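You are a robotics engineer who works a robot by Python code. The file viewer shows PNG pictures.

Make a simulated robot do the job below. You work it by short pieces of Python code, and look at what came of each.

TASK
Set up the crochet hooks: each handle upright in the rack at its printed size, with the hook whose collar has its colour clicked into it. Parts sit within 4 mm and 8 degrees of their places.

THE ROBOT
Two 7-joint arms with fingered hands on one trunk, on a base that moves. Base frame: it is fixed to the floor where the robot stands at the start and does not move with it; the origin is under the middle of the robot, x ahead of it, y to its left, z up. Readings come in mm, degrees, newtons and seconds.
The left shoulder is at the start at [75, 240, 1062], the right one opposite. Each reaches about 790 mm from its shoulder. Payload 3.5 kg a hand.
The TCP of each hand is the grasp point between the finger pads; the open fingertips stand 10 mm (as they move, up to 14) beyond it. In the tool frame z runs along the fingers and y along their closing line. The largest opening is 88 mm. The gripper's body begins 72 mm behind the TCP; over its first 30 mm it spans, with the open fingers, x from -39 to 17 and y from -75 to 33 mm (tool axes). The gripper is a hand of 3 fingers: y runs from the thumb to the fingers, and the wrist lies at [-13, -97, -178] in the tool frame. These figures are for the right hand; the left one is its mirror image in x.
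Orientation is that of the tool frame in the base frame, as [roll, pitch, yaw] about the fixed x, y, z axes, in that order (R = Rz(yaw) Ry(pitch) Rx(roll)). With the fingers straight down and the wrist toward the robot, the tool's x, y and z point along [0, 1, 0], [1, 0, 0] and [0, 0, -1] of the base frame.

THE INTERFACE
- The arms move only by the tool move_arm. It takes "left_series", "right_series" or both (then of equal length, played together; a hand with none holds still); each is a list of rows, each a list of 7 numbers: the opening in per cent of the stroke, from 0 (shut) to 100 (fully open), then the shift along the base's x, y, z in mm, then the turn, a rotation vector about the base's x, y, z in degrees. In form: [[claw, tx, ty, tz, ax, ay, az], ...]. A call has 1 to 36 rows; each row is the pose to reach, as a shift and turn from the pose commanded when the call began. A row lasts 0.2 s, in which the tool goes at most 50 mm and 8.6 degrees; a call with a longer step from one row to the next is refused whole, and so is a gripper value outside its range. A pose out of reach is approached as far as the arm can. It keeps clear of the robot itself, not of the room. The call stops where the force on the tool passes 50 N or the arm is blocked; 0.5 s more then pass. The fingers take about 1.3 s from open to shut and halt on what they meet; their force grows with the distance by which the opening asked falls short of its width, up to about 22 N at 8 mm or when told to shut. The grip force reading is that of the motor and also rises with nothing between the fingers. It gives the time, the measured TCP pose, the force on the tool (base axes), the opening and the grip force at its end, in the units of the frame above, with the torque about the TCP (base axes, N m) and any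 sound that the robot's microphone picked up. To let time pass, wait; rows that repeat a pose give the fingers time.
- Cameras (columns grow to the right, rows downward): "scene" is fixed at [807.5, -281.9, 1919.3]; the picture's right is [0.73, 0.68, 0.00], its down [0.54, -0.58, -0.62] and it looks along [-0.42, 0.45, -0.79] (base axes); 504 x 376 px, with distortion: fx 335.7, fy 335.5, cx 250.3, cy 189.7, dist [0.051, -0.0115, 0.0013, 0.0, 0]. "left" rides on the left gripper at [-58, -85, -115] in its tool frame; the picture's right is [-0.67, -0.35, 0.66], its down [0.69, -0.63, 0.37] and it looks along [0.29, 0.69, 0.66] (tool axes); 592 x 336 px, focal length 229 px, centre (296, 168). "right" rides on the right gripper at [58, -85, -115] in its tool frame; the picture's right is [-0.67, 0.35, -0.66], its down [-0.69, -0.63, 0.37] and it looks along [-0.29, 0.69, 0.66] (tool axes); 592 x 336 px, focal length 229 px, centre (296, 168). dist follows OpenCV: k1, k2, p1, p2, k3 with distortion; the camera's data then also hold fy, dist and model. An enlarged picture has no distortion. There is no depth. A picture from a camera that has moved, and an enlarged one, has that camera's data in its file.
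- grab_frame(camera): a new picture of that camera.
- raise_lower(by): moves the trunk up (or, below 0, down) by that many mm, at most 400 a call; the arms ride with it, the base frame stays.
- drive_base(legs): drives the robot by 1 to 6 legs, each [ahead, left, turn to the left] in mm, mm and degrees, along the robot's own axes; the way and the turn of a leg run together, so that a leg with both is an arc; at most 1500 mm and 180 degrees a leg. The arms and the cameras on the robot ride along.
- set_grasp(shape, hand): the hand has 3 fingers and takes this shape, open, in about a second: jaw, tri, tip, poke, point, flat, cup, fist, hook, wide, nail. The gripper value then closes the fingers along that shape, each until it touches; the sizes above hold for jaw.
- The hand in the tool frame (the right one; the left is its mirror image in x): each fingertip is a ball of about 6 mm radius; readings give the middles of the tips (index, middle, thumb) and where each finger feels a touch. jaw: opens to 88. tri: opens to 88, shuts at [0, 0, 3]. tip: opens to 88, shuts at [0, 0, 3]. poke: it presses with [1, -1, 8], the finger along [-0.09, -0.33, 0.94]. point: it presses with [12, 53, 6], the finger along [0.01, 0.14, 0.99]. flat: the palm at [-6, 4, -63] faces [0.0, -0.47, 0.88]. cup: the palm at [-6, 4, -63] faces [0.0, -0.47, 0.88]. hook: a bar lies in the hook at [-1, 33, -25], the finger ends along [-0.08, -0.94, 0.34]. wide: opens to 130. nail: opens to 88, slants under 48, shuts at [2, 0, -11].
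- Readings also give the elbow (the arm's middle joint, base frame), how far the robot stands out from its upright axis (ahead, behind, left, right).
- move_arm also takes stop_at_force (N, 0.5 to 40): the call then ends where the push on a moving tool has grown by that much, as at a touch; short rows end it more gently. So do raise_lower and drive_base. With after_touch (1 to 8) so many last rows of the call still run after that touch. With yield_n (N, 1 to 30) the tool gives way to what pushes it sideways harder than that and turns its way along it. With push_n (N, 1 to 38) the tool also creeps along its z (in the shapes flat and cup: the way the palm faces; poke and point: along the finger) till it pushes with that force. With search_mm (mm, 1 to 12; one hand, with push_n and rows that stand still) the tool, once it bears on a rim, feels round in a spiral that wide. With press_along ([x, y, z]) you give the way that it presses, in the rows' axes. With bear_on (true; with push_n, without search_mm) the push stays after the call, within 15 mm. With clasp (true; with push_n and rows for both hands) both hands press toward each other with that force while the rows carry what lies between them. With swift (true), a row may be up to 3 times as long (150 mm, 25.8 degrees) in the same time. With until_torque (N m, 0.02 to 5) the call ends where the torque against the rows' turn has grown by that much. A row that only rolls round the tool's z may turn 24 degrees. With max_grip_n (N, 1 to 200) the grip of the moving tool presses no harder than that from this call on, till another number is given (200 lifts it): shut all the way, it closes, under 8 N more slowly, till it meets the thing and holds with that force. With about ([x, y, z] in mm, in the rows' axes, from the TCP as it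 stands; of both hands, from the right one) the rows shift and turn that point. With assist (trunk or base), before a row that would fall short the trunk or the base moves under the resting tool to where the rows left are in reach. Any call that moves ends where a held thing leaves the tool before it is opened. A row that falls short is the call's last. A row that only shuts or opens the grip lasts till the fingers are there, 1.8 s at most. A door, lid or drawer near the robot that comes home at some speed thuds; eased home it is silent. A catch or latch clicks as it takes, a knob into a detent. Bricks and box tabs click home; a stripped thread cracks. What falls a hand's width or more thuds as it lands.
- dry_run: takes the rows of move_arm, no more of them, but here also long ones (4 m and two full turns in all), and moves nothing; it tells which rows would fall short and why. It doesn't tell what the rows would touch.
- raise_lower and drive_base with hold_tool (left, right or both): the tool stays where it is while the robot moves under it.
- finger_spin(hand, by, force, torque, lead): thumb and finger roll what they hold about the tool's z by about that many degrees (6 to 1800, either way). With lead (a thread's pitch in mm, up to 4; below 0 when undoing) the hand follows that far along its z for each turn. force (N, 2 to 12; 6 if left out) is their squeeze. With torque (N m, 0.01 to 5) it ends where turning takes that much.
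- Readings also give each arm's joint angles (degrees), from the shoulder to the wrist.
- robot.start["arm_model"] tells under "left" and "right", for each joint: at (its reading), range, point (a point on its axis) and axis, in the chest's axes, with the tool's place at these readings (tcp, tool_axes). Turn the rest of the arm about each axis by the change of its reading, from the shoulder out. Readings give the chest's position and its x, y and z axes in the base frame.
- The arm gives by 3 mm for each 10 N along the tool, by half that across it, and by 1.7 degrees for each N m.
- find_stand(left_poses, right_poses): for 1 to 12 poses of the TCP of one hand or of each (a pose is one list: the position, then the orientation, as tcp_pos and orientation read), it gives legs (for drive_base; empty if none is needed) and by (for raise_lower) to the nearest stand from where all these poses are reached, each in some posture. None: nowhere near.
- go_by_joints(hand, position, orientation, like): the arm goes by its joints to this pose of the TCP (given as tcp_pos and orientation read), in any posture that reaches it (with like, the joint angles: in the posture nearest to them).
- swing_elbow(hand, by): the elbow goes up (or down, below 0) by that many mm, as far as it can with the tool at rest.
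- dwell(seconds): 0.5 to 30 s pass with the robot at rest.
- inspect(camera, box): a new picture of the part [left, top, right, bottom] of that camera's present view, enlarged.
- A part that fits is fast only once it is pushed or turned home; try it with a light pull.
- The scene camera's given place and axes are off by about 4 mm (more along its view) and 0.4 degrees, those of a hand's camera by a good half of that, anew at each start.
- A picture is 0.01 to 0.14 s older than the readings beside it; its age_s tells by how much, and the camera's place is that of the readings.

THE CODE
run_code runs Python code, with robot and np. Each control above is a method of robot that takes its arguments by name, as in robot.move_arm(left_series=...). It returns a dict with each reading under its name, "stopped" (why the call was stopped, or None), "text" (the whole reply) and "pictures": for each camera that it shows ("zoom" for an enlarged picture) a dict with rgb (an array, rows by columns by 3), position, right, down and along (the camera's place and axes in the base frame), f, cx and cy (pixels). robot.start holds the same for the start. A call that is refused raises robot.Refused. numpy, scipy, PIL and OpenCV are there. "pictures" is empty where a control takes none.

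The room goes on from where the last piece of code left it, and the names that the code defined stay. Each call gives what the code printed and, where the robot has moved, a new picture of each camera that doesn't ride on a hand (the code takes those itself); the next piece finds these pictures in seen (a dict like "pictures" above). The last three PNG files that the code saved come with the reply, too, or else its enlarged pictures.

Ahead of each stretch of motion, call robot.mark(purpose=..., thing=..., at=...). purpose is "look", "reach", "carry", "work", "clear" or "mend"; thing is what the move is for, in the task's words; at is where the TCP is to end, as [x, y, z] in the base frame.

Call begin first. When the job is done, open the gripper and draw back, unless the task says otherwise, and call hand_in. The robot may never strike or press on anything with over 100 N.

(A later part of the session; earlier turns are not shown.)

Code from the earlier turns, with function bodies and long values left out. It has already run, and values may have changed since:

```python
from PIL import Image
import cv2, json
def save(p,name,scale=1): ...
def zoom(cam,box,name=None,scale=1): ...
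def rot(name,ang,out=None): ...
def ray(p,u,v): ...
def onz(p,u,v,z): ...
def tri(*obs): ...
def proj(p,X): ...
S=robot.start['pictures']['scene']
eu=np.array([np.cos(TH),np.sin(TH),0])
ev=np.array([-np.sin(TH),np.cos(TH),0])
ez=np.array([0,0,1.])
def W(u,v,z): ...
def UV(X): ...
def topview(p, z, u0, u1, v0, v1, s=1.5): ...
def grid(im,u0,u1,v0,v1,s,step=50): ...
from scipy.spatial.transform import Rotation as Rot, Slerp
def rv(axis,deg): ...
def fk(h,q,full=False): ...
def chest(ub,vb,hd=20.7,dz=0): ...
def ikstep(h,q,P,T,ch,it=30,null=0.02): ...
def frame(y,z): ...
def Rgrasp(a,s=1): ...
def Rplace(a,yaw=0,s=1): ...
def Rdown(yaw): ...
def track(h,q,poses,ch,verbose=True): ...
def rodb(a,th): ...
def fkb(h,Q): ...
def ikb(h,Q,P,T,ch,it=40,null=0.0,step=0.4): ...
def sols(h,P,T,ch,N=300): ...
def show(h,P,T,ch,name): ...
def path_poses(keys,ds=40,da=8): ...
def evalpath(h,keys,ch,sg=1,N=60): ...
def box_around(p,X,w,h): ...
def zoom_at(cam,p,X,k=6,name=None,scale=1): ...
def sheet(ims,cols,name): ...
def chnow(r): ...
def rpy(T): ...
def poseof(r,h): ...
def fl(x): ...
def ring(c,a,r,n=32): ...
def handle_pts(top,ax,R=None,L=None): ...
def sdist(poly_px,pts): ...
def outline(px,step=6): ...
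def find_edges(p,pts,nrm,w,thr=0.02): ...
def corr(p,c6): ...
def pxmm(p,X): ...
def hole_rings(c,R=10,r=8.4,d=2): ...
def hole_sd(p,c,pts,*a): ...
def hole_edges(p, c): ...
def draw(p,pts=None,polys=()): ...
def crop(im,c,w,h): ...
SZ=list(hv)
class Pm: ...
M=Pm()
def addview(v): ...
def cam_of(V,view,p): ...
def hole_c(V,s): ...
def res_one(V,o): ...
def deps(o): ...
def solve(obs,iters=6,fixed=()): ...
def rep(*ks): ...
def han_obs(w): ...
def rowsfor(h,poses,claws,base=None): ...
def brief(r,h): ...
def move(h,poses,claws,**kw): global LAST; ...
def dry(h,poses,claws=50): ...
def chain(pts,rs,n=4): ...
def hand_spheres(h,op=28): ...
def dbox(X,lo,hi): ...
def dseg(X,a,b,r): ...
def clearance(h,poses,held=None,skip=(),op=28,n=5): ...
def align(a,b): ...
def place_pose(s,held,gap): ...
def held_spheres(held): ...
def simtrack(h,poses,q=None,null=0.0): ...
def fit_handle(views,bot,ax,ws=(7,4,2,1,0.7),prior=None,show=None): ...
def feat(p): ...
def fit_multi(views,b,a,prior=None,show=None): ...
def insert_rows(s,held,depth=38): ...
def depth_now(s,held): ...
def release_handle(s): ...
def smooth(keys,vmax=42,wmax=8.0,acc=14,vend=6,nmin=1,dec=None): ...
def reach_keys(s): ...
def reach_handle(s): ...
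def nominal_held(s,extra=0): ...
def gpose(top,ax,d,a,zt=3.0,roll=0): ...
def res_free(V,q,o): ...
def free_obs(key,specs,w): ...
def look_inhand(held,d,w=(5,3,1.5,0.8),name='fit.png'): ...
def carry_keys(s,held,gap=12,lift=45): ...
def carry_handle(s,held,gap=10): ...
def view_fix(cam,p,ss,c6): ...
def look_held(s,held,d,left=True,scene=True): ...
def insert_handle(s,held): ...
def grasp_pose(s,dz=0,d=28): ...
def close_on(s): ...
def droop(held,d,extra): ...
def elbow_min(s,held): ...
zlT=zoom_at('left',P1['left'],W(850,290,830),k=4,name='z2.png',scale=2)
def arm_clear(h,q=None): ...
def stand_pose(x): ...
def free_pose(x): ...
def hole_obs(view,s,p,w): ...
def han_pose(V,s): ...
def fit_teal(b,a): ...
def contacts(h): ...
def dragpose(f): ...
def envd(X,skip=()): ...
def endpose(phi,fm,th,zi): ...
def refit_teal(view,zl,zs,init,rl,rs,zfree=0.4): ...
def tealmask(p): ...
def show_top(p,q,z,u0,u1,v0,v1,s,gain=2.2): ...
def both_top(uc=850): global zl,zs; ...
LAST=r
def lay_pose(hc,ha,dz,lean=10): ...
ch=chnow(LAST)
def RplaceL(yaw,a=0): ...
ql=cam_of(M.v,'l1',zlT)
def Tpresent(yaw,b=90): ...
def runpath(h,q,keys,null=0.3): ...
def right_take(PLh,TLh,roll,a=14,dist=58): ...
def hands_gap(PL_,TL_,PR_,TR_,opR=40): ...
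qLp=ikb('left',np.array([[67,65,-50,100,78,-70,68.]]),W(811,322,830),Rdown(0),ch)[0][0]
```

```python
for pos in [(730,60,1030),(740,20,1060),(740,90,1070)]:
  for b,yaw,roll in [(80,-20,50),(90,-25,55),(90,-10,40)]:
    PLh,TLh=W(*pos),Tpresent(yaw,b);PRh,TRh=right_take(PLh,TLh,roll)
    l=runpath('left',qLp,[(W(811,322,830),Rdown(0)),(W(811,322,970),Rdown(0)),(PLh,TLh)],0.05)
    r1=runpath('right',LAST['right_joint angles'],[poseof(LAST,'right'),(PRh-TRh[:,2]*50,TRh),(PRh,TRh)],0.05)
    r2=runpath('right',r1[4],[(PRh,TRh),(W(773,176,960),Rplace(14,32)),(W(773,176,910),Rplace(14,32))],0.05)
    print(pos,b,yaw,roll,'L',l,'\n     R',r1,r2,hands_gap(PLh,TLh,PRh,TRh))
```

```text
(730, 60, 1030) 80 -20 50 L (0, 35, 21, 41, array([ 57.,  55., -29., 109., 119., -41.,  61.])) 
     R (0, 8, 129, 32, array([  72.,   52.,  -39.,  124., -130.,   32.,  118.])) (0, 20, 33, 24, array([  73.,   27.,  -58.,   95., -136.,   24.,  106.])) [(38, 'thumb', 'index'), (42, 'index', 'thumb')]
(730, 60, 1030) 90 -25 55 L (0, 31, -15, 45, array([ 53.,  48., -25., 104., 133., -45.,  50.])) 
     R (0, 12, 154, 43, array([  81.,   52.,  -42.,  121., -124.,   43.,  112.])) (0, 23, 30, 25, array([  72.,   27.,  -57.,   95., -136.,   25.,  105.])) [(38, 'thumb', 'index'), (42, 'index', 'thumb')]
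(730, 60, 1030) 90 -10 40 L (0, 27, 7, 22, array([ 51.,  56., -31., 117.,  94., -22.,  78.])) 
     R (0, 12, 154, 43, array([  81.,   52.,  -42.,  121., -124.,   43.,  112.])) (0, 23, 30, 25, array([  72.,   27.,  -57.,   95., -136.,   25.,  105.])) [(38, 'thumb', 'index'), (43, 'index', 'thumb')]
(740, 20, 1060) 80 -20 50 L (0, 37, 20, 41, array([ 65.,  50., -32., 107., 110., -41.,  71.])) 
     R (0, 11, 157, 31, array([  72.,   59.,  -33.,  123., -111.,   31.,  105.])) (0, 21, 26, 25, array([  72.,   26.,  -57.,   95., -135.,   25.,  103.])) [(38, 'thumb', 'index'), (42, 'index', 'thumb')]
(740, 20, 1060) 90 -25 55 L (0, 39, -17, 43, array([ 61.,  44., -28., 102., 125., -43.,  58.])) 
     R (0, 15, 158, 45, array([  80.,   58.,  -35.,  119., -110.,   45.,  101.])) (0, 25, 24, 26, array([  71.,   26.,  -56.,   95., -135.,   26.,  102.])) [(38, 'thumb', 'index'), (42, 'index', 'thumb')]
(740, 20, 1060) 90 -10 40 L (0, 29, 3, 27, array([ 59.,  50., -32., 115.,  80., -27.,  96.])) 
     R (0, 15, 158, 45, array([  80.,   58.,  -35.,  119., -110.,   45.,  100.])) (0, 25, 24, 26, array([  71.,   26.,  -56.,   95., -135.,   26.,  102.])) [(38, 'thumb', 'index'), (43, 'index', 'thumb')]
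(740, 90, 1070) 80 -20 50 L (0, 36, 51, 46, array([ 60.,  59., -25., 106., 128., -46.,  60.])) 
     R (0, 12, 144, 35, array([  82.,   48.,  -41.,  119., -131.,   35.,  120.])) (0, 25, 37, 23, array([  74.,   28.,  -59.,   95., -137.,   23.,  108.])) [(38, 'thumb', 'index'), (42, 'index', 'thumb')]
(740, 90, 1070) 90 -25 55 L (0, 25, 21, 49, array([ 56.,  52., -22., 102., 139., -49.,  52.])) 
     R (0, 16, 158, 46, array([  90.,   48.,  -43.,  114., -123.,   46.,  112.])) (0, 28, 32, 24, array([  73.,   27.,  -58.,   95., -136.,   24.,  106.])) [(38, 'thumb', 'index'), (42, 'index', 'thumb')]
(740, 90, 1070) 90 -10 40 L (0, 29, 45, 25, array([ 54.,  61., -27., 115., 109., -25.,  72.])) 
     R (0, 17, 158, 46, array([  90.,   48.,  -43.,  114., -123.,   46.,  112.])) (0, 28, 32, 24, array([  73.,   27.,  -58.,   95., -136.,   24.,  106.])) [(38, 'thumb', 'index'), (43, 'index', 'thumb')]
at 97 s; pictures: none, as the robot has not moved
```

```python
PgL,TgL=W(810.8,321.5,829.3),Rdown(0)
robot.mark(purpose='mend',thing='handle 3.5',at=fl(PgL))
r=robot.set_grasp(shape='jaw',hand='left');LAST=r
P,T=poseof(LAST,'left');sl=Slerp([0,1],Rot.from_matrix([T,TgL]))
keys=[(P,T),(W(826,285,925),sl(0.2).as_matrix()),(W(812,320,925),sl(0.8).as_matrix()),(PgL+ez*55,TgL),(PgL+ez*16,TgL)]
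ps=smooth(keys,dec=6,vend=4);print(len(ps))
ops=[max(24,88-22*(i+1)*0.6) for i in range(len(ps))]
print([clearance('left',[p],op=o,n=1)[0][:3] for p,o in zip(ps,ops)]);print(clearance('left',[(PgL,TgL)],op=24,n=6))
d=dry('left',ps+[(PgL,TgL)],28);print(d)
o=simtrack('left',ps+[(PgL,TgL)]);print([arm_clear('left',x[0])[0] for x in o[::3]],o[-1])
```

```text
17
[('middle', 'wall', 22), ('middle', 'wall', 22), ('middle', 'wall', 22), ('middle', 'wall', 21), ('middle', 'wall', 22), ('middle', 'wall', 20), ('middle', 'wall', 19), ('middle', 'wall', 19), ('middle', 'wall', 18), ('middle', 'wall', 18), ('middle', 'wall', 18), ('middle', 'wall', 19), ('middle', 'wall', 19), ('thumb', 'rack', 17), ('thumb', 'rack', 13), ('thumb', 'rack', 12), ('thumb', 'rack', 12)]
[('index', 'table', 0, 0), ('middle', 'table', 0, 0), ('thumb', 'table', 1, 0), ('thumb', 'rack', 11, 0), ('cam', 'rack2.5', 20, 0), ('index', 'wall', 20, 0)]
every row is in reach
left fingertips at the last pose, as now bent (base frame): [[693.0, 600.0, 827.0], [689.0, 614.0, 825.0], [598.0, 570.0, 828.0]]
[(29, 'wall'), (66, 'wall'), (95, 'wall'), (111, 'wall'), (115, 'wall'), (73, 'orange')] (array([ 77.,  78., -71., 103.,  74., -62.,  74.]), array([ 492.,  505., 1071.]), np.float64(0.0))
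at 98 s; pictures: scene
```

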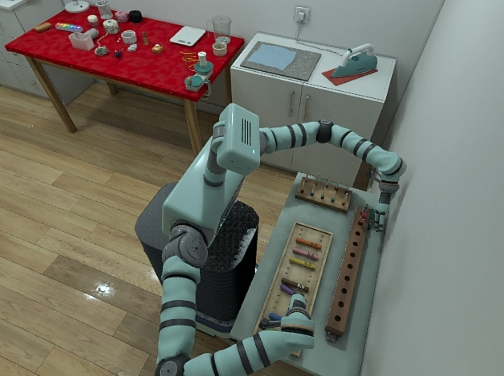

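```python
r=move('left',ps,28);contacts('left')
pl=robot.grab_frame(camera='left')['pictures']['left']
zl=zoom_at('left',pl,W(810,315,830),k=2.5,name='z2.png',scale=1.6);zs=zoom_at('scene',S,W(808,300,835),k=9)
a1=show_top(zs,cam_of(M.v,'s',zs),827.5,780,835,225,360,8,1.8);a2=show_top(zl,corr(zl,M.v['cl']),827.5,780,835,225,360,8,1.8)
sheet([a1,a2],1,'z1.png')
```

```text
t 101.9 stop None uvz [810.9 322.4 846.2] F [ 0.2 -0.9  0. ] w 24.2 g 0.1 q [ 78.  80. -68. 105.  78. -65.  73.] elb [ 490.  509. 1077.]
   > left joints allow a turn about the tool's z of: [140.0, -80.0]
  tips [[-5.1, 17.8, 3.4], [9.3, 17.5, 3.1], [0.2, -19.1, 3.8]] [array([828.7, 317.2, 842.7]), array([828.4, 331.6, 843.1]), array([791.8, 322.7, 842.5])]
  touch []
at 102 s; pictures: scene, z2.png, z1.png
```

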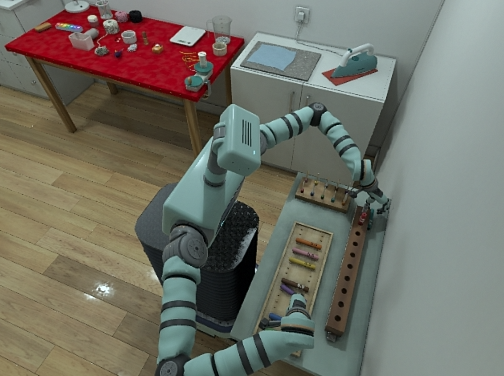

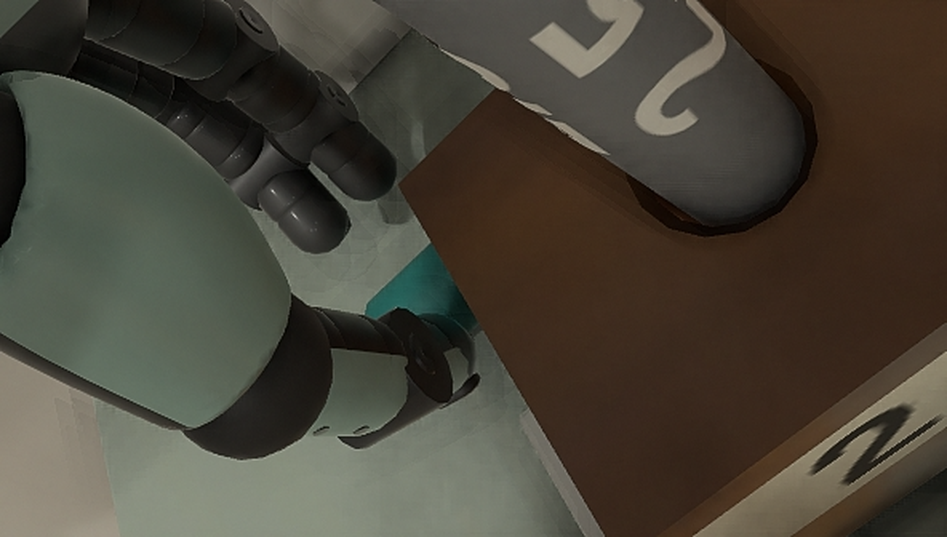

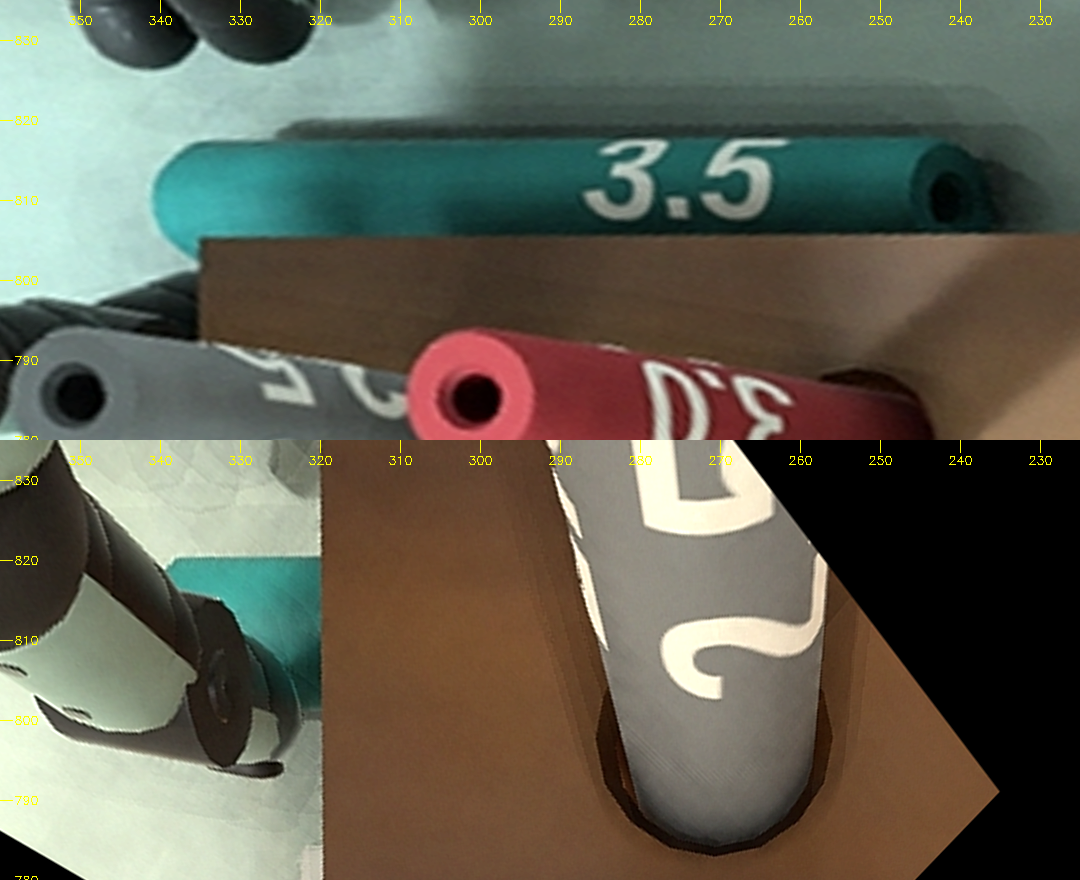

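```python
P,T=poseof(LAST,'left');tgt=W(811.5,321,829.4)
ps=[(np.r_[tgt[:2],z],TgL) for z in (842,837.5,834,831.5,830,829.4)]
r=move('left',ps,28,stop_at_force=2.5);contacts('left')
```

```text
t 103.6 stop stopped in row 6 (left hand): the force on the tool changed by as much as was asked; the commanded pose now lies on the row's line, as far along as the tool got uvz [811.  320.6 830.6] F [ 0.3  0.1 -0.2] w 24.3 g 0.0 q [ 76.  79. -69. 105.  74. -64.  75.] elb [ 491.  509. 1068.]
   > left joints allow a turn about the tool's z of: [140.0, -80.0]
   > stopped in row 6 (left hand): the force on the tool changed by as much as was asked; the commanded pose now lies on the row's line, as far along as the tool got
  tips [[-5.1, 17.8, 3.4], [9.3, 17.5, 3.1], [0.2, -19.1, 3.8]] [array([828.8, 315.6, 827.3]), array([828.5, 330. , 827.6]), array([791.9, 320.8, 826.7])]
  touch []
at 104 s; pictures: scene
```

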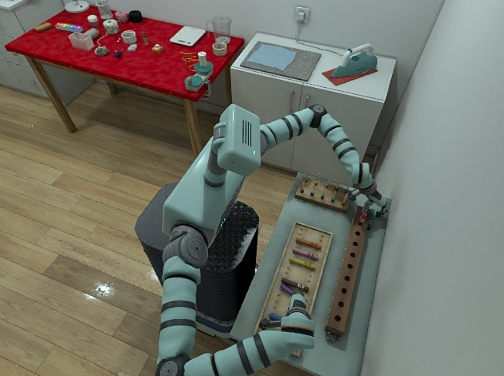

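```python
P,T=poseof(LAST,'left')
r=move('left',[(P-ez*0.5,T)]*5,0,max_grip_n=8);contacts('left')
pl=robot.grab_frame(camera='left')['pictures']['left']
zl=zoom_at('left',pl,W(810,315,830),k=2.5);zs=zoom_at('scene',S,W(808,300,835),k=9)
sheet([zl['rgb'],np.clip(zs['rgb']*1.5,0,255)],2,'z1.png')
```

```text
t 105.2 stop None uvz [811.1 320.3 830.3] F [0.1 0.1 0.6] w 10.7 g 8.3 q [ 76.  78. -69. 105.  74. -64.  75.] elb [ 490.  507. 1069.]
   > left_mean force: [-0.06, 0.23, 1.13]
   > left_touch: [[-4.9, 7.7, 2.6], [9.2, 6.5, 2.6], [0.0, -8.7, 4.3]]
   > right_mean force: [0.12, -0.13, -0.16]
   > left joints allow a turn about the tool's z of: [140.0, -80.0]
  tips [[-4.2, 11.3, 2.2], [9.1, 11.1, 3.2], [0.1, -11.8, 2.5]] [array([822.4, 316.1, 828.2]), array([822.2, 329.4, 827.2]), array([799.3, 320.4, 827.7])]
  touch [array([818.8, 315.4, 827.7]), array([817.6, 329.5, 827.7]), array([802.4, 320.3, 826. ])]
at 105 s; pictures: scene, z1.png
```

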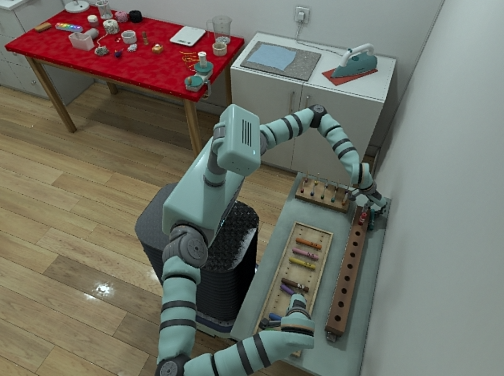

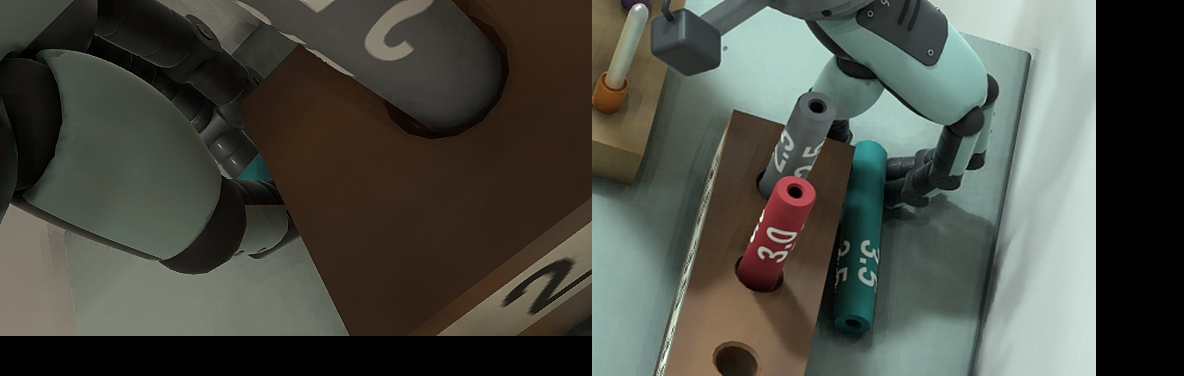

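```python
P,T=poseof(LAST,'left')
r=move('left',[(P+ez*z+eu*d,T) for z,d in ((2,0.5),(6,1.5),(10,2.5),(12,3),(12,3),(12,3))],0);contacts('left')
def teal_in_left(b,a):
    P,T=poseof(LAST,'left');pl=robot.grab_frame(camera='left')['pictures']['left']
    zs=zoom_at('scene',S,b+a*45,k=9);zl=zoom_at('left',pl,b+a*45,k=2)
    return zs,zl
zs=zoom_at('scene',S,W(808,300,835),k=9)
b,a=fit_handle([(zs,cam_of(M.v,'s',zs),[(-10,105)])],W(813.5,337.3,839.5),-ev,ws=(5,3,1.5,0.8),prior=(poseof(LAST,'left')[0]+poseof(LAST,'left')[1]@np.array([0,-0.4,2.7]),0.3),show=2.5)
print(UV(b),UV(b+a*95))
```

```text
t 106.5 stop None uvz [815.4 321.  839.9] F [ 0.3 -0.9 -0.7] w 10.7 g 8.3 q [ 77.  79. -68. 105.  76. -65.  74.] elb [ 488.  504. 1072.]
   > left_mean force: [0.59, -0.24, -0.15]
   > left_touch: [[-5.1, 8.1, 3.0], [9.1, 7.5, 3.5], [0.1, -7.5, 2.9]]
   > right_mean force: [-0.47, 0.4, 0.18]
   > left joints allow a turn about the tool's z of: [140.0, -80.0]
  tips [[-4.2, 11.3, 2.2], [9.1, 11.1, 3.2], [0.1, -11.8, 2.5]] [array([826.7, 316.8, 837.8]), array([826.5, 330.1, 836.8]), array([803.6, 321.1, 837.3])]
  touch [array([823.5, 315.9, 836.9]), array([822.9, 330.1, 836.4]), array([807.9, 321.1, 837. ])]
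  fit: n [72] med 0.23
[814.1 336.9 838.1] [812.6 242.  832.6]
at 107 s; pictures: scene, fit.png
```

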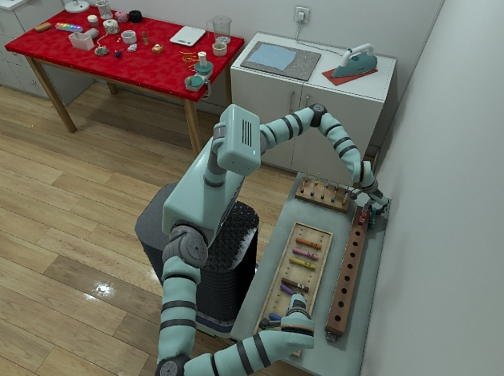

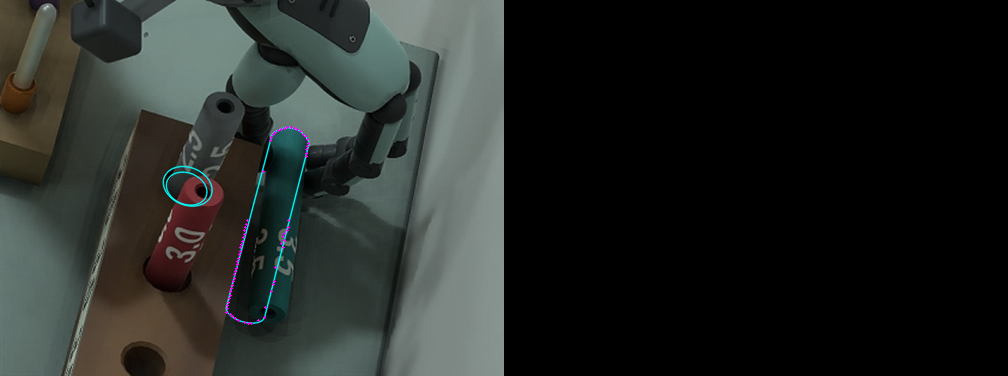

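```python
PLh,TLh=W(740,90,1070),Tpresent(-20,80);PRh,TRh=right_take(PLh,TLh,50,a=12,dist=58)
P,T=poseof(LAST,'left');sl=Slerp([0,1],Rot.from_matrix([T,TLh]))
keys=[(P,T),(P+ez*60+eu*2,T),(W(808,305,965),sl(0.12).as_matrix()),(W(775,200,1040),sl(0.6).as_matrix()),(PLh,TLh)]
psL=smooth(keys,vmax=30,wmax=6,acc=5,dec=5,vend=4)
PR,TR=poseof(LAST,'right');PRa=PRh-TRh[:,2]*45
psR=smooth([(PR,TR),(PRa,TRh)],nmin=len(psL),dec=6,acc=6)
heldL=(np.array([-79.5,-0.4,4]),np.array([-1,0,0.02]))
print(len(psL),len(psR),clearance('left',psL,held_spheres(heldL),op=16,n=4),clearance('right',psR,n=3),min(hands_gap(*a,*b)[0] for a,b in zip(psL,psR)))
d=robot.dry_run(left_series=rowsfor('left',psL+[psL[-1]],[0]*(len(psL)+1)),right_series=rowsfor('right',psR+[(PRh,TRh)],[40]*(len(psR)+1)))['text'];print(d)
o=simtrack('left',psL);print([arm_clear('left',x[0])[0] for x in o[::3]],o[-1])
assert d.startswith('every row')
robot.mark(purpose='mend',thing='handle 3.5',at=fl(PLh))
r=robot.move_arm(left_series=rowsfor('left',psL,[0]*len(psL)),right_series=rowsfor('right',psR,[40]*len(psR)));LAST=r
brief(r,'left');brief(r,'right');print(arm_clear('left'),r['left_fingertips'])
pl=robot.grab_frame(camera='left')['pictures']['left'];pr=robot.grab_frame(camera='right')['pictures']['right']
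sheet([pl['rgb'],pr['rgb']],2,'z1.png')
```

```text
21 21 [('held', 'rack', 8, 0), ('thumb', 'rack', 11, 0), ('index', 'wall', 18, 2), ('middle', 'wall', 18, 2)] [('thumb', 'tray7.0', 97, 0), ('middle', 'tray7.0', 97, 0), ('index', 'tray7.0', 98, 0)] (59, 'thumb', 'index')
every row is in reach
left fingertips at the last pose, as now bent (base frame): [[672.0, 341.0, 1076.0], [671.0, 344.0, 1062.0], [648.0, 342.0, 1071.0]]
right fingertips at the last pose, as now bent (base frame): [[647.0, 348.0, 1124.0], [649.0, 347.0, 1137.0], [678.0, 323.0, 1124.0]]
[(74, 'purple'), (110, 'wall'), (112, 'wall'), (113, 'wall'), (113, 'wall'), (114, 'wall'), (110, 'yellow')] (array([ 70.,  70., -43., 107., 145., -33.,  43.]), array([ 510.,  490., 1036.]), np.float64(0.0))
 t 111.2 stop None uvz [ 738.9   90.7 1072.2] F [-0.1  1.3  0.5] w 12.0 g 8.3 q [ 70.  70. -42. 108. 144. -33.  45.] elb [ 508.  495. 1036.]
   > left_touch: [[-6.0, 8.2, 3.3], [9.3, 6.2, 3.2], [1.3, -9.7, 2.2]]
   > left joints allow a turn about the tool's z of: [90.0, -90.0]
   > right joints allow a turn about the tool's z of: [50.0, -190.0]
 t 111.2 stop None uvz [ 697.8   55.9 1128.8] F [0.  0.3 0.6] w 33.4 g 0.1 q [  77.   52.  -35.  130. -138.   40.  126.] elb [ 560. -374. 1014.]
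   > left_touch: [[-6.0, 8.2, 3.3], [9.3, 6.2, 3.2], [1.3, -9.7, 2.2]]
   > left joints allow a turn about the tool's z of: [90.0, -90.0]
   > right joints allow a turn about the tool's z of: [50.0, -190.0]
[(100, 'yellow'), (101, 'grey'), (103, 'pink')] [[-4.9, 11.3, 3.1], [9.5, 9.9, 3.0], [0.2, -13.1, 2.3]]
at 111 s; pictures: scene, z1.png
```

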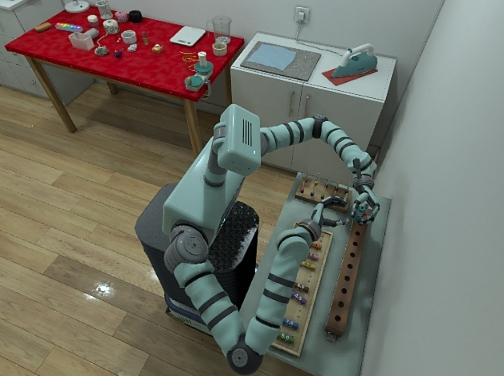

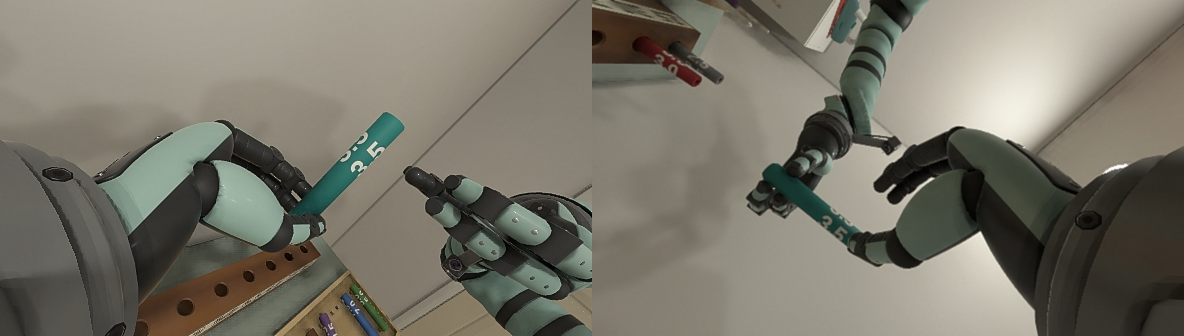

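```python
P,T=poseof(LAST,'left');a=T@np.array([-1,0,0.03]);a/=np.linalg.norm(a);b=P+T@np.array([16,-1,2.5])
zl=zoom_at('left',pl,b+a*60,k=2.2);zr=zoom_at('right',pr,b+a*40,k=2.8)
b,a=fit_handle([(zl,corr(zl,M.v['cl']),[(35,105)]),(zr,corr(zr,M.v['cr']),[(-10,60)])],b,a,ws=(8,5,3,1.5,0.8),show=2.5)
print(UV(b),UV(b+a*95),T.T@(b-P),T.T@a*100)
def take_pose(b,a,Tref,d=20,tilt=7):
    z0=Tref[:,2]-a*(Tref[:,2]@a);z0/=np.linalg.norm(z0);z=z0*np.cos(np.radians(tilt))-a*np.sin(np.radians(tilt))
    T=frame(np.cross(z0,-a),z);return b+a*(95-d)-T@np.array([0,-0.4,2.0]),T
PRh,TRh=take_pose(b,a,poseof(LAST,'right')[1]);print(UV(PRh),hands_gap(P,T,PRh,TRh))
```

```text
fit: n [97, 75] med 0.07
[ 739.2   93.7 1056.2] [ 739.8   72.6 1148.9] [16.2 -0.9 -0.2] [-99.6   8.3   3.7]
[ 737.7   76.4 1129.5] [(41, 'thumb', 'index'), (42, 'index', 'thumb')]
at 111 s; pictures: fit.png
```

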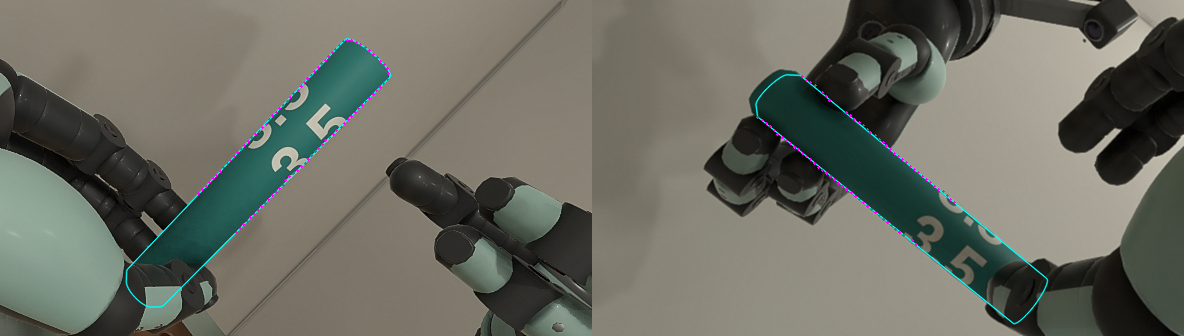

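```python
ps=smooth([poseof(LAST,'right'),(PRh,TRh)],vmax=14,acc=5,dec=3,vend=3)
r=move('right',ps,36);print(r['right_fingertips'])
pl=robot.grab_frame(camera='left')['pictures']['left'];pr=robot.grab_frame(camera='right')['pictures']['right']
zl=zoom_at('left',pl,b+a*70,k=3.2);zr=zoom_at('right',pr,b+a*45,k=2.2)
P,T=poseof(LAST,'right')
b1,a1=fit_handle([(zr,corr(zr,M.v['cr']),[(-10,60)])],b,a,ws=(4,2,1,0.7));print('right only, in right tool',T.T@(b1+a1*75-P),T.T@a1*100)
print('previous',T.T@(b+a*75-P),T.T@a*100)
ql=corr(zl,M.v['cl'])
polys=[proj(ql,handle_pts(b+a*95,a))]+[proj(ql,ring(P+T@np.array(t),P+T@np.array(t)-ql['position'],6.3)) for t in r['right_fingertips']]
sheet([draw(zl,None,polys),draw(zr,None,[proj(corr(zr,M.v['cr']),handle_pts(b+a*95,a))])],2,'fit.png');Image.open('fit.png').resize((1776,504),Image.LANCZOS).save('fit.png')
```

```text
t 112.8 stop None uvz [ 738.    76.2 1129.5] F [ 0.3 -0.7 -0.3] w 31.1 g 0.1 q [  76.   45.  -36.  121. -140.   33.  125.] elb [ 573. -344.  994.]
   > left_touch: [[-4.7, 7.7, 3.1], [9.8, 6.1, 3.5], [1.6, -8.4, 1.9]]
   > right joints allow a turn about the tool's z of: [60.0, -190.0]
[[5.0, 22.0, 3.5], [-9.1, 22.6, 2.7], [0.2, -21.7, 2.8]]
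  fit: n [89] med 0.05
right only, in right tool [ 1.3 -0.6 -1.4] [-99.1  -1.5 -13.4]
previous [ 0.1 -0.1  1.9] [-99.2  -0.1 -12.4]
at 113 s; pictures: scene, fit.png
```

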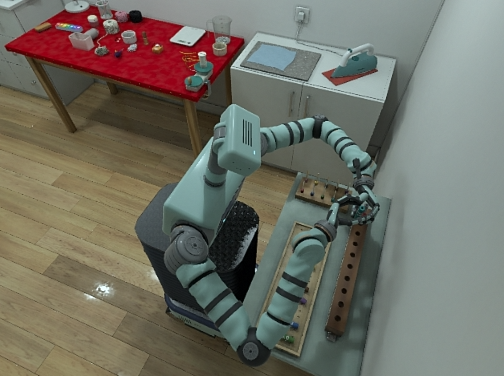

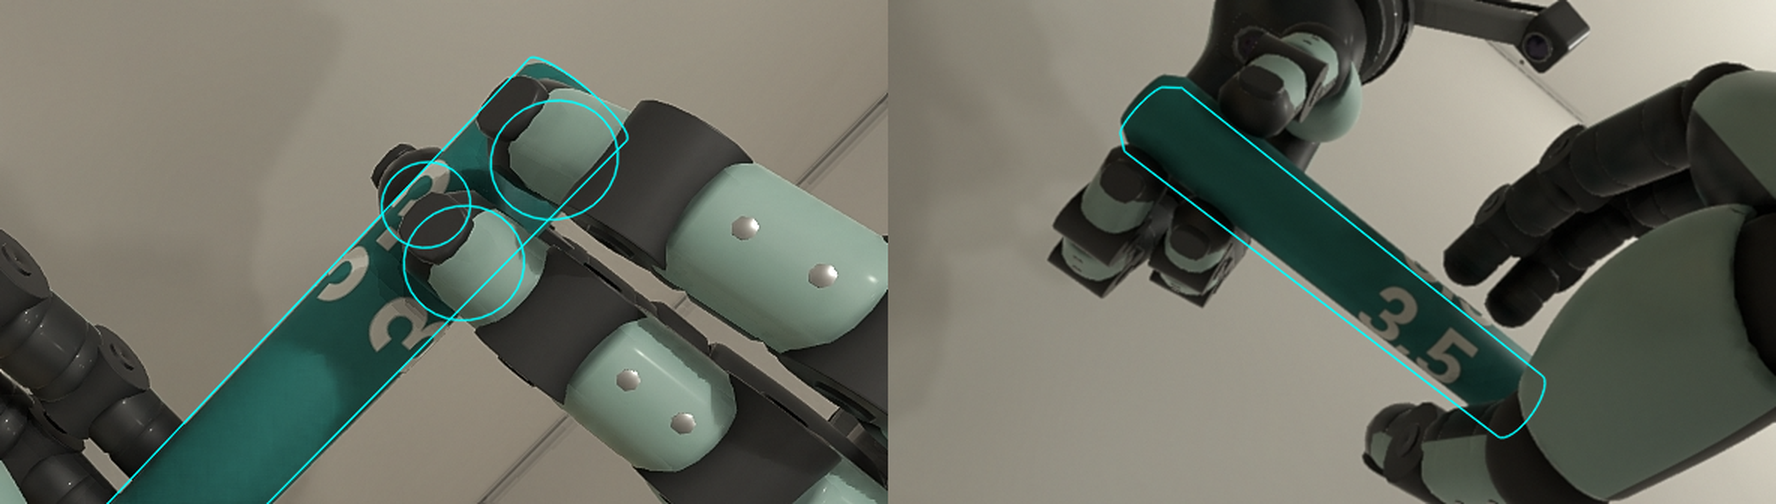

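```python
P,T=poseof(LAST,'right');P2=P-T[:,2]*1.2+T[:,1]*0.7
r=move('right',[(P2,T)]*6,[36,0,0,0,0,0],max_grip_n=8);print(r['right_fingertips'],r['left_fingertips'],r['left_force'],r['left_grasp_force'])
```

```text
t 115.1 stop None uvz [ 737.6   75.5 1130.8] F [ 0.1 -0.1 -0.6] w 8.5 g 8.1 q [  76.   45.  -36.  121. -140.   33.  125.] elb [ 575. -347.  989.]
   > left_mean force: [-0.09, -0.19, -0.26]
   > left_touch: [[-5.4, 6.8, 2.9], [8.9, 6.4, 3.3], [0.4, -9.1, 3.1]]
   > right_mean force: [0.03, 0.58, 0.07]
   > right_touch: [[4.3, 5.5, 2.1], [-9.2, 3.8, 1.3], [0.1, -8.9, 0.6]]
   > right joints allow a turn about the tool's z of: [60.0, -190.0]
[[4.4, 8.8, 3.8], [-8.8, 8.9, 3.4], [-0.2, -12.5, 1.9]] [[-4.9, 11.3, 3.1], [8.8, 9.5, 3.0], [-0.4, -13.2, 3.5]] [0.2, -1.8, 0.9] 8.5
at 115 s; pictures: scene
```

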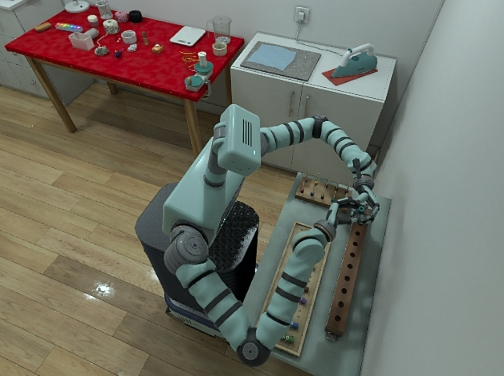

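```python
# mask of the left hand in its own camera
maskL=np.zeros((336,592),np.uint8)
cv2.fillPoly(maskL,[np.array([[0,138],[95,170],[170,130],[225,118],[298,150],[290,182],[270,190],[300,225],[358,280],[350,302],[260,262],[200,225],[140,310],[135,336],[0,336]],np.int32)],1)
def leftcam(P,T): return dict(position=P+T@[-58,-85,-115],right=T@[-.67,-.35,.66],down=T@[.69,-.63,.37],along=T@[.29,.69,.66],f=229.4,cx=296,cy=168)
for pos,yaw in [((610,350,1040),-20),((610,350,1040),-35),((610,350,1040),-50),((640,330,1030),-45)]:
    c=leftcam(W(*pos),Rdown(yaw));o=[]
    for s in SZ[2:]:
        px=proj(c,[hole_c(M.v,s),hole_c(M.v,s)+ez*105]).round().astype(int)
        o.append(int(all(5<x<587 and 5<y<331 and not maskL[y,x] for x,y in px)))
    print(pos,yaw,o)
held=(np.array([-20,-1.7,-1.5]),np.array([-0.991,-0.01,-0.13]))
ps=smooth([poseof(LAST,'right'),place_pose(3.5,held,10)])+[place_pose(3.5,held,-36)]
o=simtrack('right',ps);print(o[-1],arm_clear('right',o[-1][0]))
```

```text
(610, 350, 1040) -20 [1, 1, 0, 0, 0, 0, 0, 0]
(610, 350, 1040) -35 [1, 1, 1, 1, 0, 0, 0, 0]
(610, 350, 1040) -50 [1, 1, 1, 1, 1, 1, 0, 0]
(640, 330, 1030) -45 [1, 1, 1, 1, 1, 0, 0, 0]
(array([  71.,   28.,  -60.,   96., -146.,   17.,  114.]), array([ 577., -267.,  923.]), np.float64(0.0)) [(22, 'tray5.0'), (28, 'rimR'), (28, 'tray7.0')]
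at 115 s; pictures: none, as the robot has not moved
```

```python
P,T=poseof(LAST,'left');Pk,Tk=W(610,350,1040),Rdown(-58);sl=Slerp([0,1],Rot.from_matrix([T,Tk]))
ps=[(P,T)]+smooth([(P,T),(P-T[:,2]*50,T),(W(675,250,1075),sl(0.45).as_matrix()),(Pk,Tk)],acc=8,dec=8)
PR,TR=poseof(LAST,'right');d=dry('left',ps,36)
print(len(ps),min(hands_gap(*p,PR,TR,16)[0] for p in ps),clearance('left',ps,n=2),d)
o=simtrack('left',ps);print([arm_clear('left',x[0])[0] for x in o[::3]],o[-1])
assert d.startswith('every')
robot.mark(purpose='clear',thing='handle 3.5',at=fl(Pk))
r=move('left',ps,36);print(arm_clear('left'),r['right_grasp_force'],r['right_grip_width'],r.get('right_touch'))
held=look_inhand(held,20)
PLK=robot.grab_frame(camera='left')['pictures']['left'];save(PLK,'left.png',2)
```

```text
17 (42, 'index', 'index') [('palm', 'wall', 61, 3), ('middle', 'wall', 63, 3)] every row is in reach
left fingertips at the last pose, as now bent (base frame): [[454.0, 531.0, 1036.0], [460.0, 544.0, 1036.0], [437.0, 550.0, 1036.0]]
[(94, 'grey'), (101, 'wall'), (132, 'wall'), (175, 'wall'), (214, 'pink'), (206, 'pink')] (array([ 15.,  93.,  32., 116., 151., -99.,  10.]), array([ 349.,  562., 1080.]), np.float64(0.0))
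 t 120.7 stop None uvz [ 609.2  348.6 1039.8] F [0.2 0.3 0. ] w 31.7 g 0.1 q [  21.   88.   28.  117.  150. -104.   16.] elb [ 356.  562. 1060.]
   > right_touch: [[5.4, 5.1, 1.5], [-9.8, 4.7, 2.4], [0.4, -10.6, 0.1]]
   > left joints allow a turn about the tool's z of: [20.0, -140.0]
[(200, 'pink'), (211, 'red'), (229, 'block')] 7.9 7.3 [[5.4, 5.1, 1.5], [-9.8, 4.7, 2.4], [0.4, -10.6, 0.1]]
  fit: n [95] med 0.01
  in tool: top [-16.1  -2.   -2.6] axis [-99.6   3.7  -7.6] tilt 4.4
at 121 s; pictures: scene, fit.png, left.png
```

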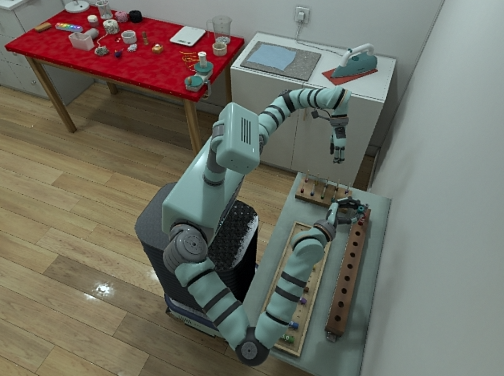

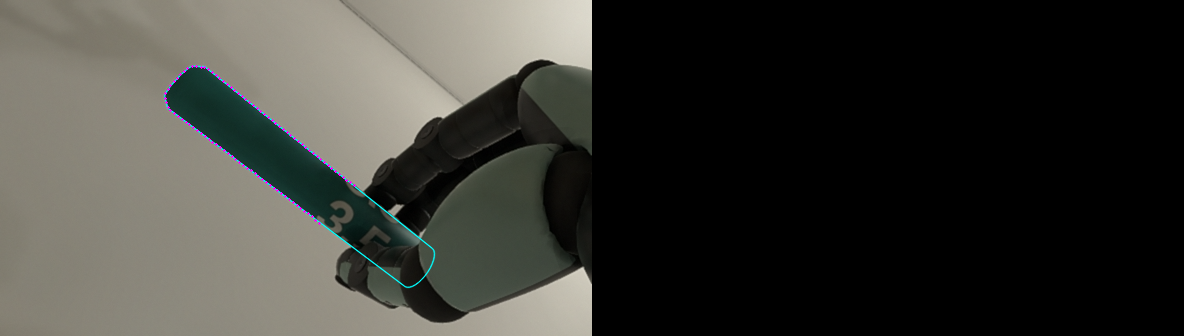

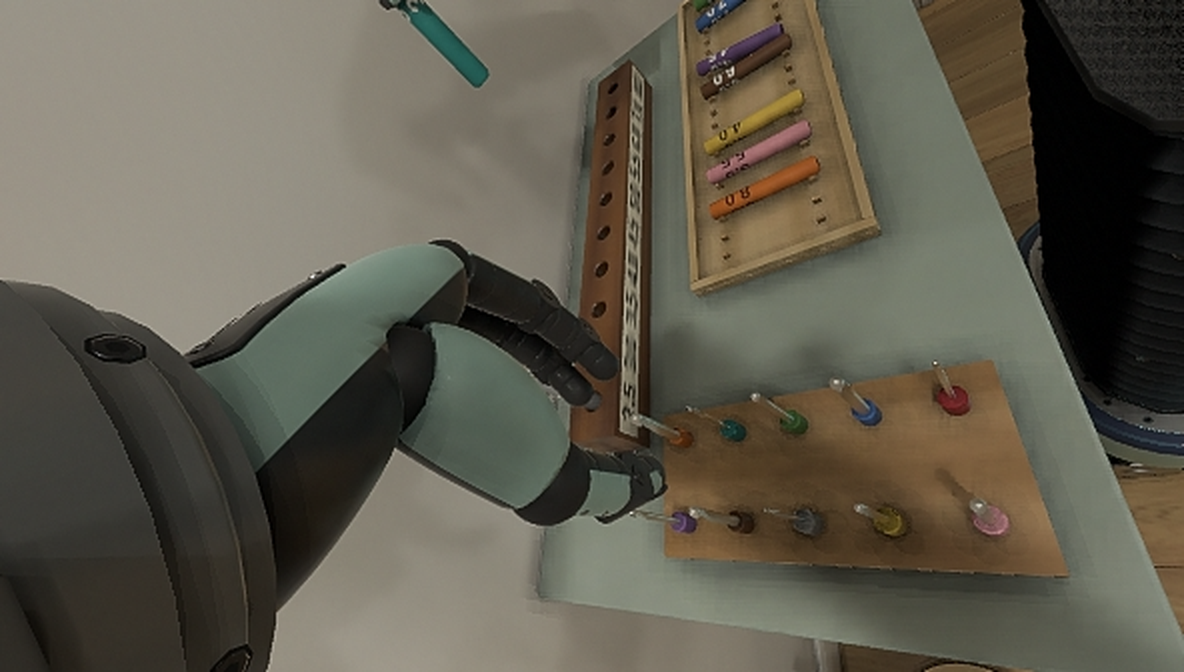

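```python
XL=view_fix('left',PLK,SZ[2:8],M.v['cl'])
def look_held(s,held,d,left=True,scene=True):
    P,T=poseof(LAST,'right')
    p=robot.grab_frame(camera='right')['pictures']['right']
    i=SZ.index(s);x=view_fix('right',p,SZ[i:i+2],M.v['cr'])
    a=T@held[1];b=P+T@held[0]-a*95
    zr=zoom_at('right',p,b+a*32,k=2.1);views=[(zr,corr(zr,M.v['cr']+x),[(-10,95-d-14)])]
    if left:
        zl=zoom_at('left',PLK,b+a*42,k=5.5);views.append((zl,corr(zl,M.v['cl']+XL),[(-10,40),(95-d+10,105)]))
    if scene:
        zs=zoom_at('scene',S,b+a*42,k=9);views.append((zs,cam_of(M.v,'s',zs),[(-10,25),(95-d+8,105)]))
    tips=np.array(LAST['right_fingertips']);g=P+T@np.array([0,(tips[2,1]+0.65*tips[0,1]+0.35*tips[1,1])/2,2.0])
    b1,a1=fit_handle(views[:1],b,a,ws=(9,6,3,1.5,0.8),prior=(g,1.0));print('  right only',UV(b1-hole_c(M.v,s)),'lean',UV(a1)[:2]*57.3)
    b,a=fit_multi(views,b1,a1,prior=(g,2.5),show=s)
    print('  bottom-hole',UV(b-hole_c(M.v,s)),'lean',UV(a)[:2]*57.3,'in tool',T.T@(b+a*(95-d)-P),T.T@a*100)
    return (T.T@(b+a*95-P),T.T@a)
YAW=30
Pp=place_pose(3.5,held,-35);print(clearance('right',[Pp],n=4,op=28))
robot.mark(purpose='carry',thing='handle 3.5',at=fl(Pp[0]))
r=robot.swing_elbow(hand='right',by=60);LAST=r;brief(r,'right')
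P,T=poseof(LAST,'right');Ph=place_pose(3.5,held,9)
ps=smooth([(P,T),(Ph[0]+ez*45-eu*6-ev*14,Ph[1]),Ph],vmax=34,acc=7,dec=6,vend=4)
d=dry('right',ps+[Pp],0);print(clearance('right',ps,held_spheres(held),n=3),d);assert d.startswith('every')
r=move('right',ps,0);print(r['right_fingertips'])
held=look_held(3.5,held,17)
```

```text
view fix [-0.3  0.1  0.1 -0.  -0.   0. ] [44, 43, 42, 44, 42, 41]
[('cam', 'rimfar', 6, 0), ('middle', 'rack3.0', 10, 0), ('cam', 'rack', 11, 0), ('index', 'rack3.0', 11, 0)]
 t 121.7 stop None uvz [ 735.2   75.9 1131.1] F [ 0.7 -0.9 -0.1] w 6.7 g 8.4 q [  85.   54.  -48.  121. -153.   24.  151.] elb [ 570. -367. 1043.]
[('held', 'rack', 7, 9), ('index', 'rack3.0', 25, 9), ('cam', 'rack', 25, 9)] every row is in reach
right fingertips at the last pose, as now bent (base frame): [[660.0, 444.0, 908.0], [660.0, 446.0, 922.0], [667.0, 437.0, 913.0]]
 t 123.0 stop stopped in row 1 (right hand): the held thing left the tool; the commanded pose is now the measured one uvz [ 736.    75.  1131.1] F [ 1.1 -0.5 -1.2] w 0.0 g 8.0 q [  85.   54.  -48.  121. -152.   24.  150.] elb [ 570. -367. 1043.]
   > right joints allow a turn about the tool's z of: [60.0, -170.0]
   > stopped in row 1 (right hand): the held thing left the tool; the commanded pose is now the measured one
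[[5.1, 1.2, 2.9], [-9.2, 1.5, 2.5], [-0.2, -4.0, 2.5]]
  view fix [0. 0. 0. 0. 0. 0.] []
  fit: n [5] med 0.02
  right only [ -51.4 -118.   177.5] lean [10.5 11.1]
  fit: n [4, 1, 25] med 0.16
  bottom-hole [ -48.  -117.8  177.2] lean [ 9.4 10.1] in tool [ 7.3 -5.4  1. ] [-94.3  25.8  21.1]
at 123 s; pictures: scene, fit.png
```

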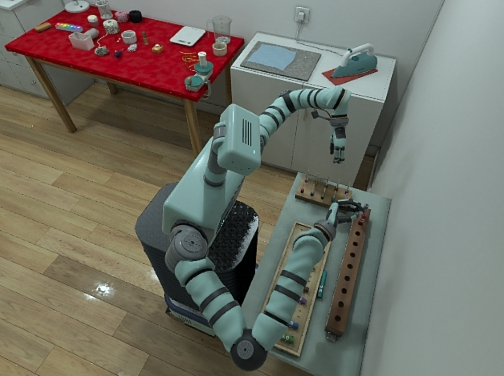

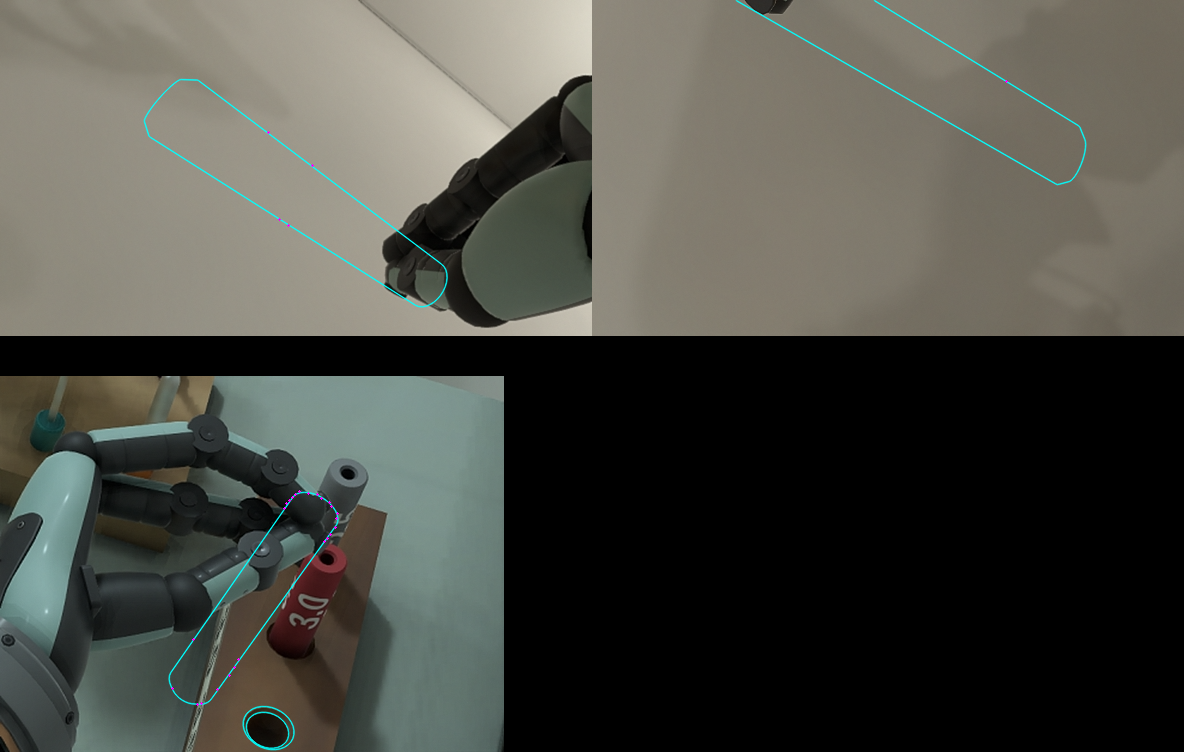

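```python
print(LAST['text'].split('chest axes')[1])
zs=zoom('scene',[285,245,360,325],'z1.png',2)
zl=zoom_at('left',PLK,W(715,0,830),k=3.5,name='z2.png',scale=2)
```

```text
: [[0.9079, 0.3368, -0.2495], [-0.3479, 0.9375, -0.0008], [0.2336, 0.0875, 0.9684]]
stopped in row 1 (right hand): the held thing left the tool; the commanded pose is now the measured one
at 123 s; pictures: z1.png, z2.png
```

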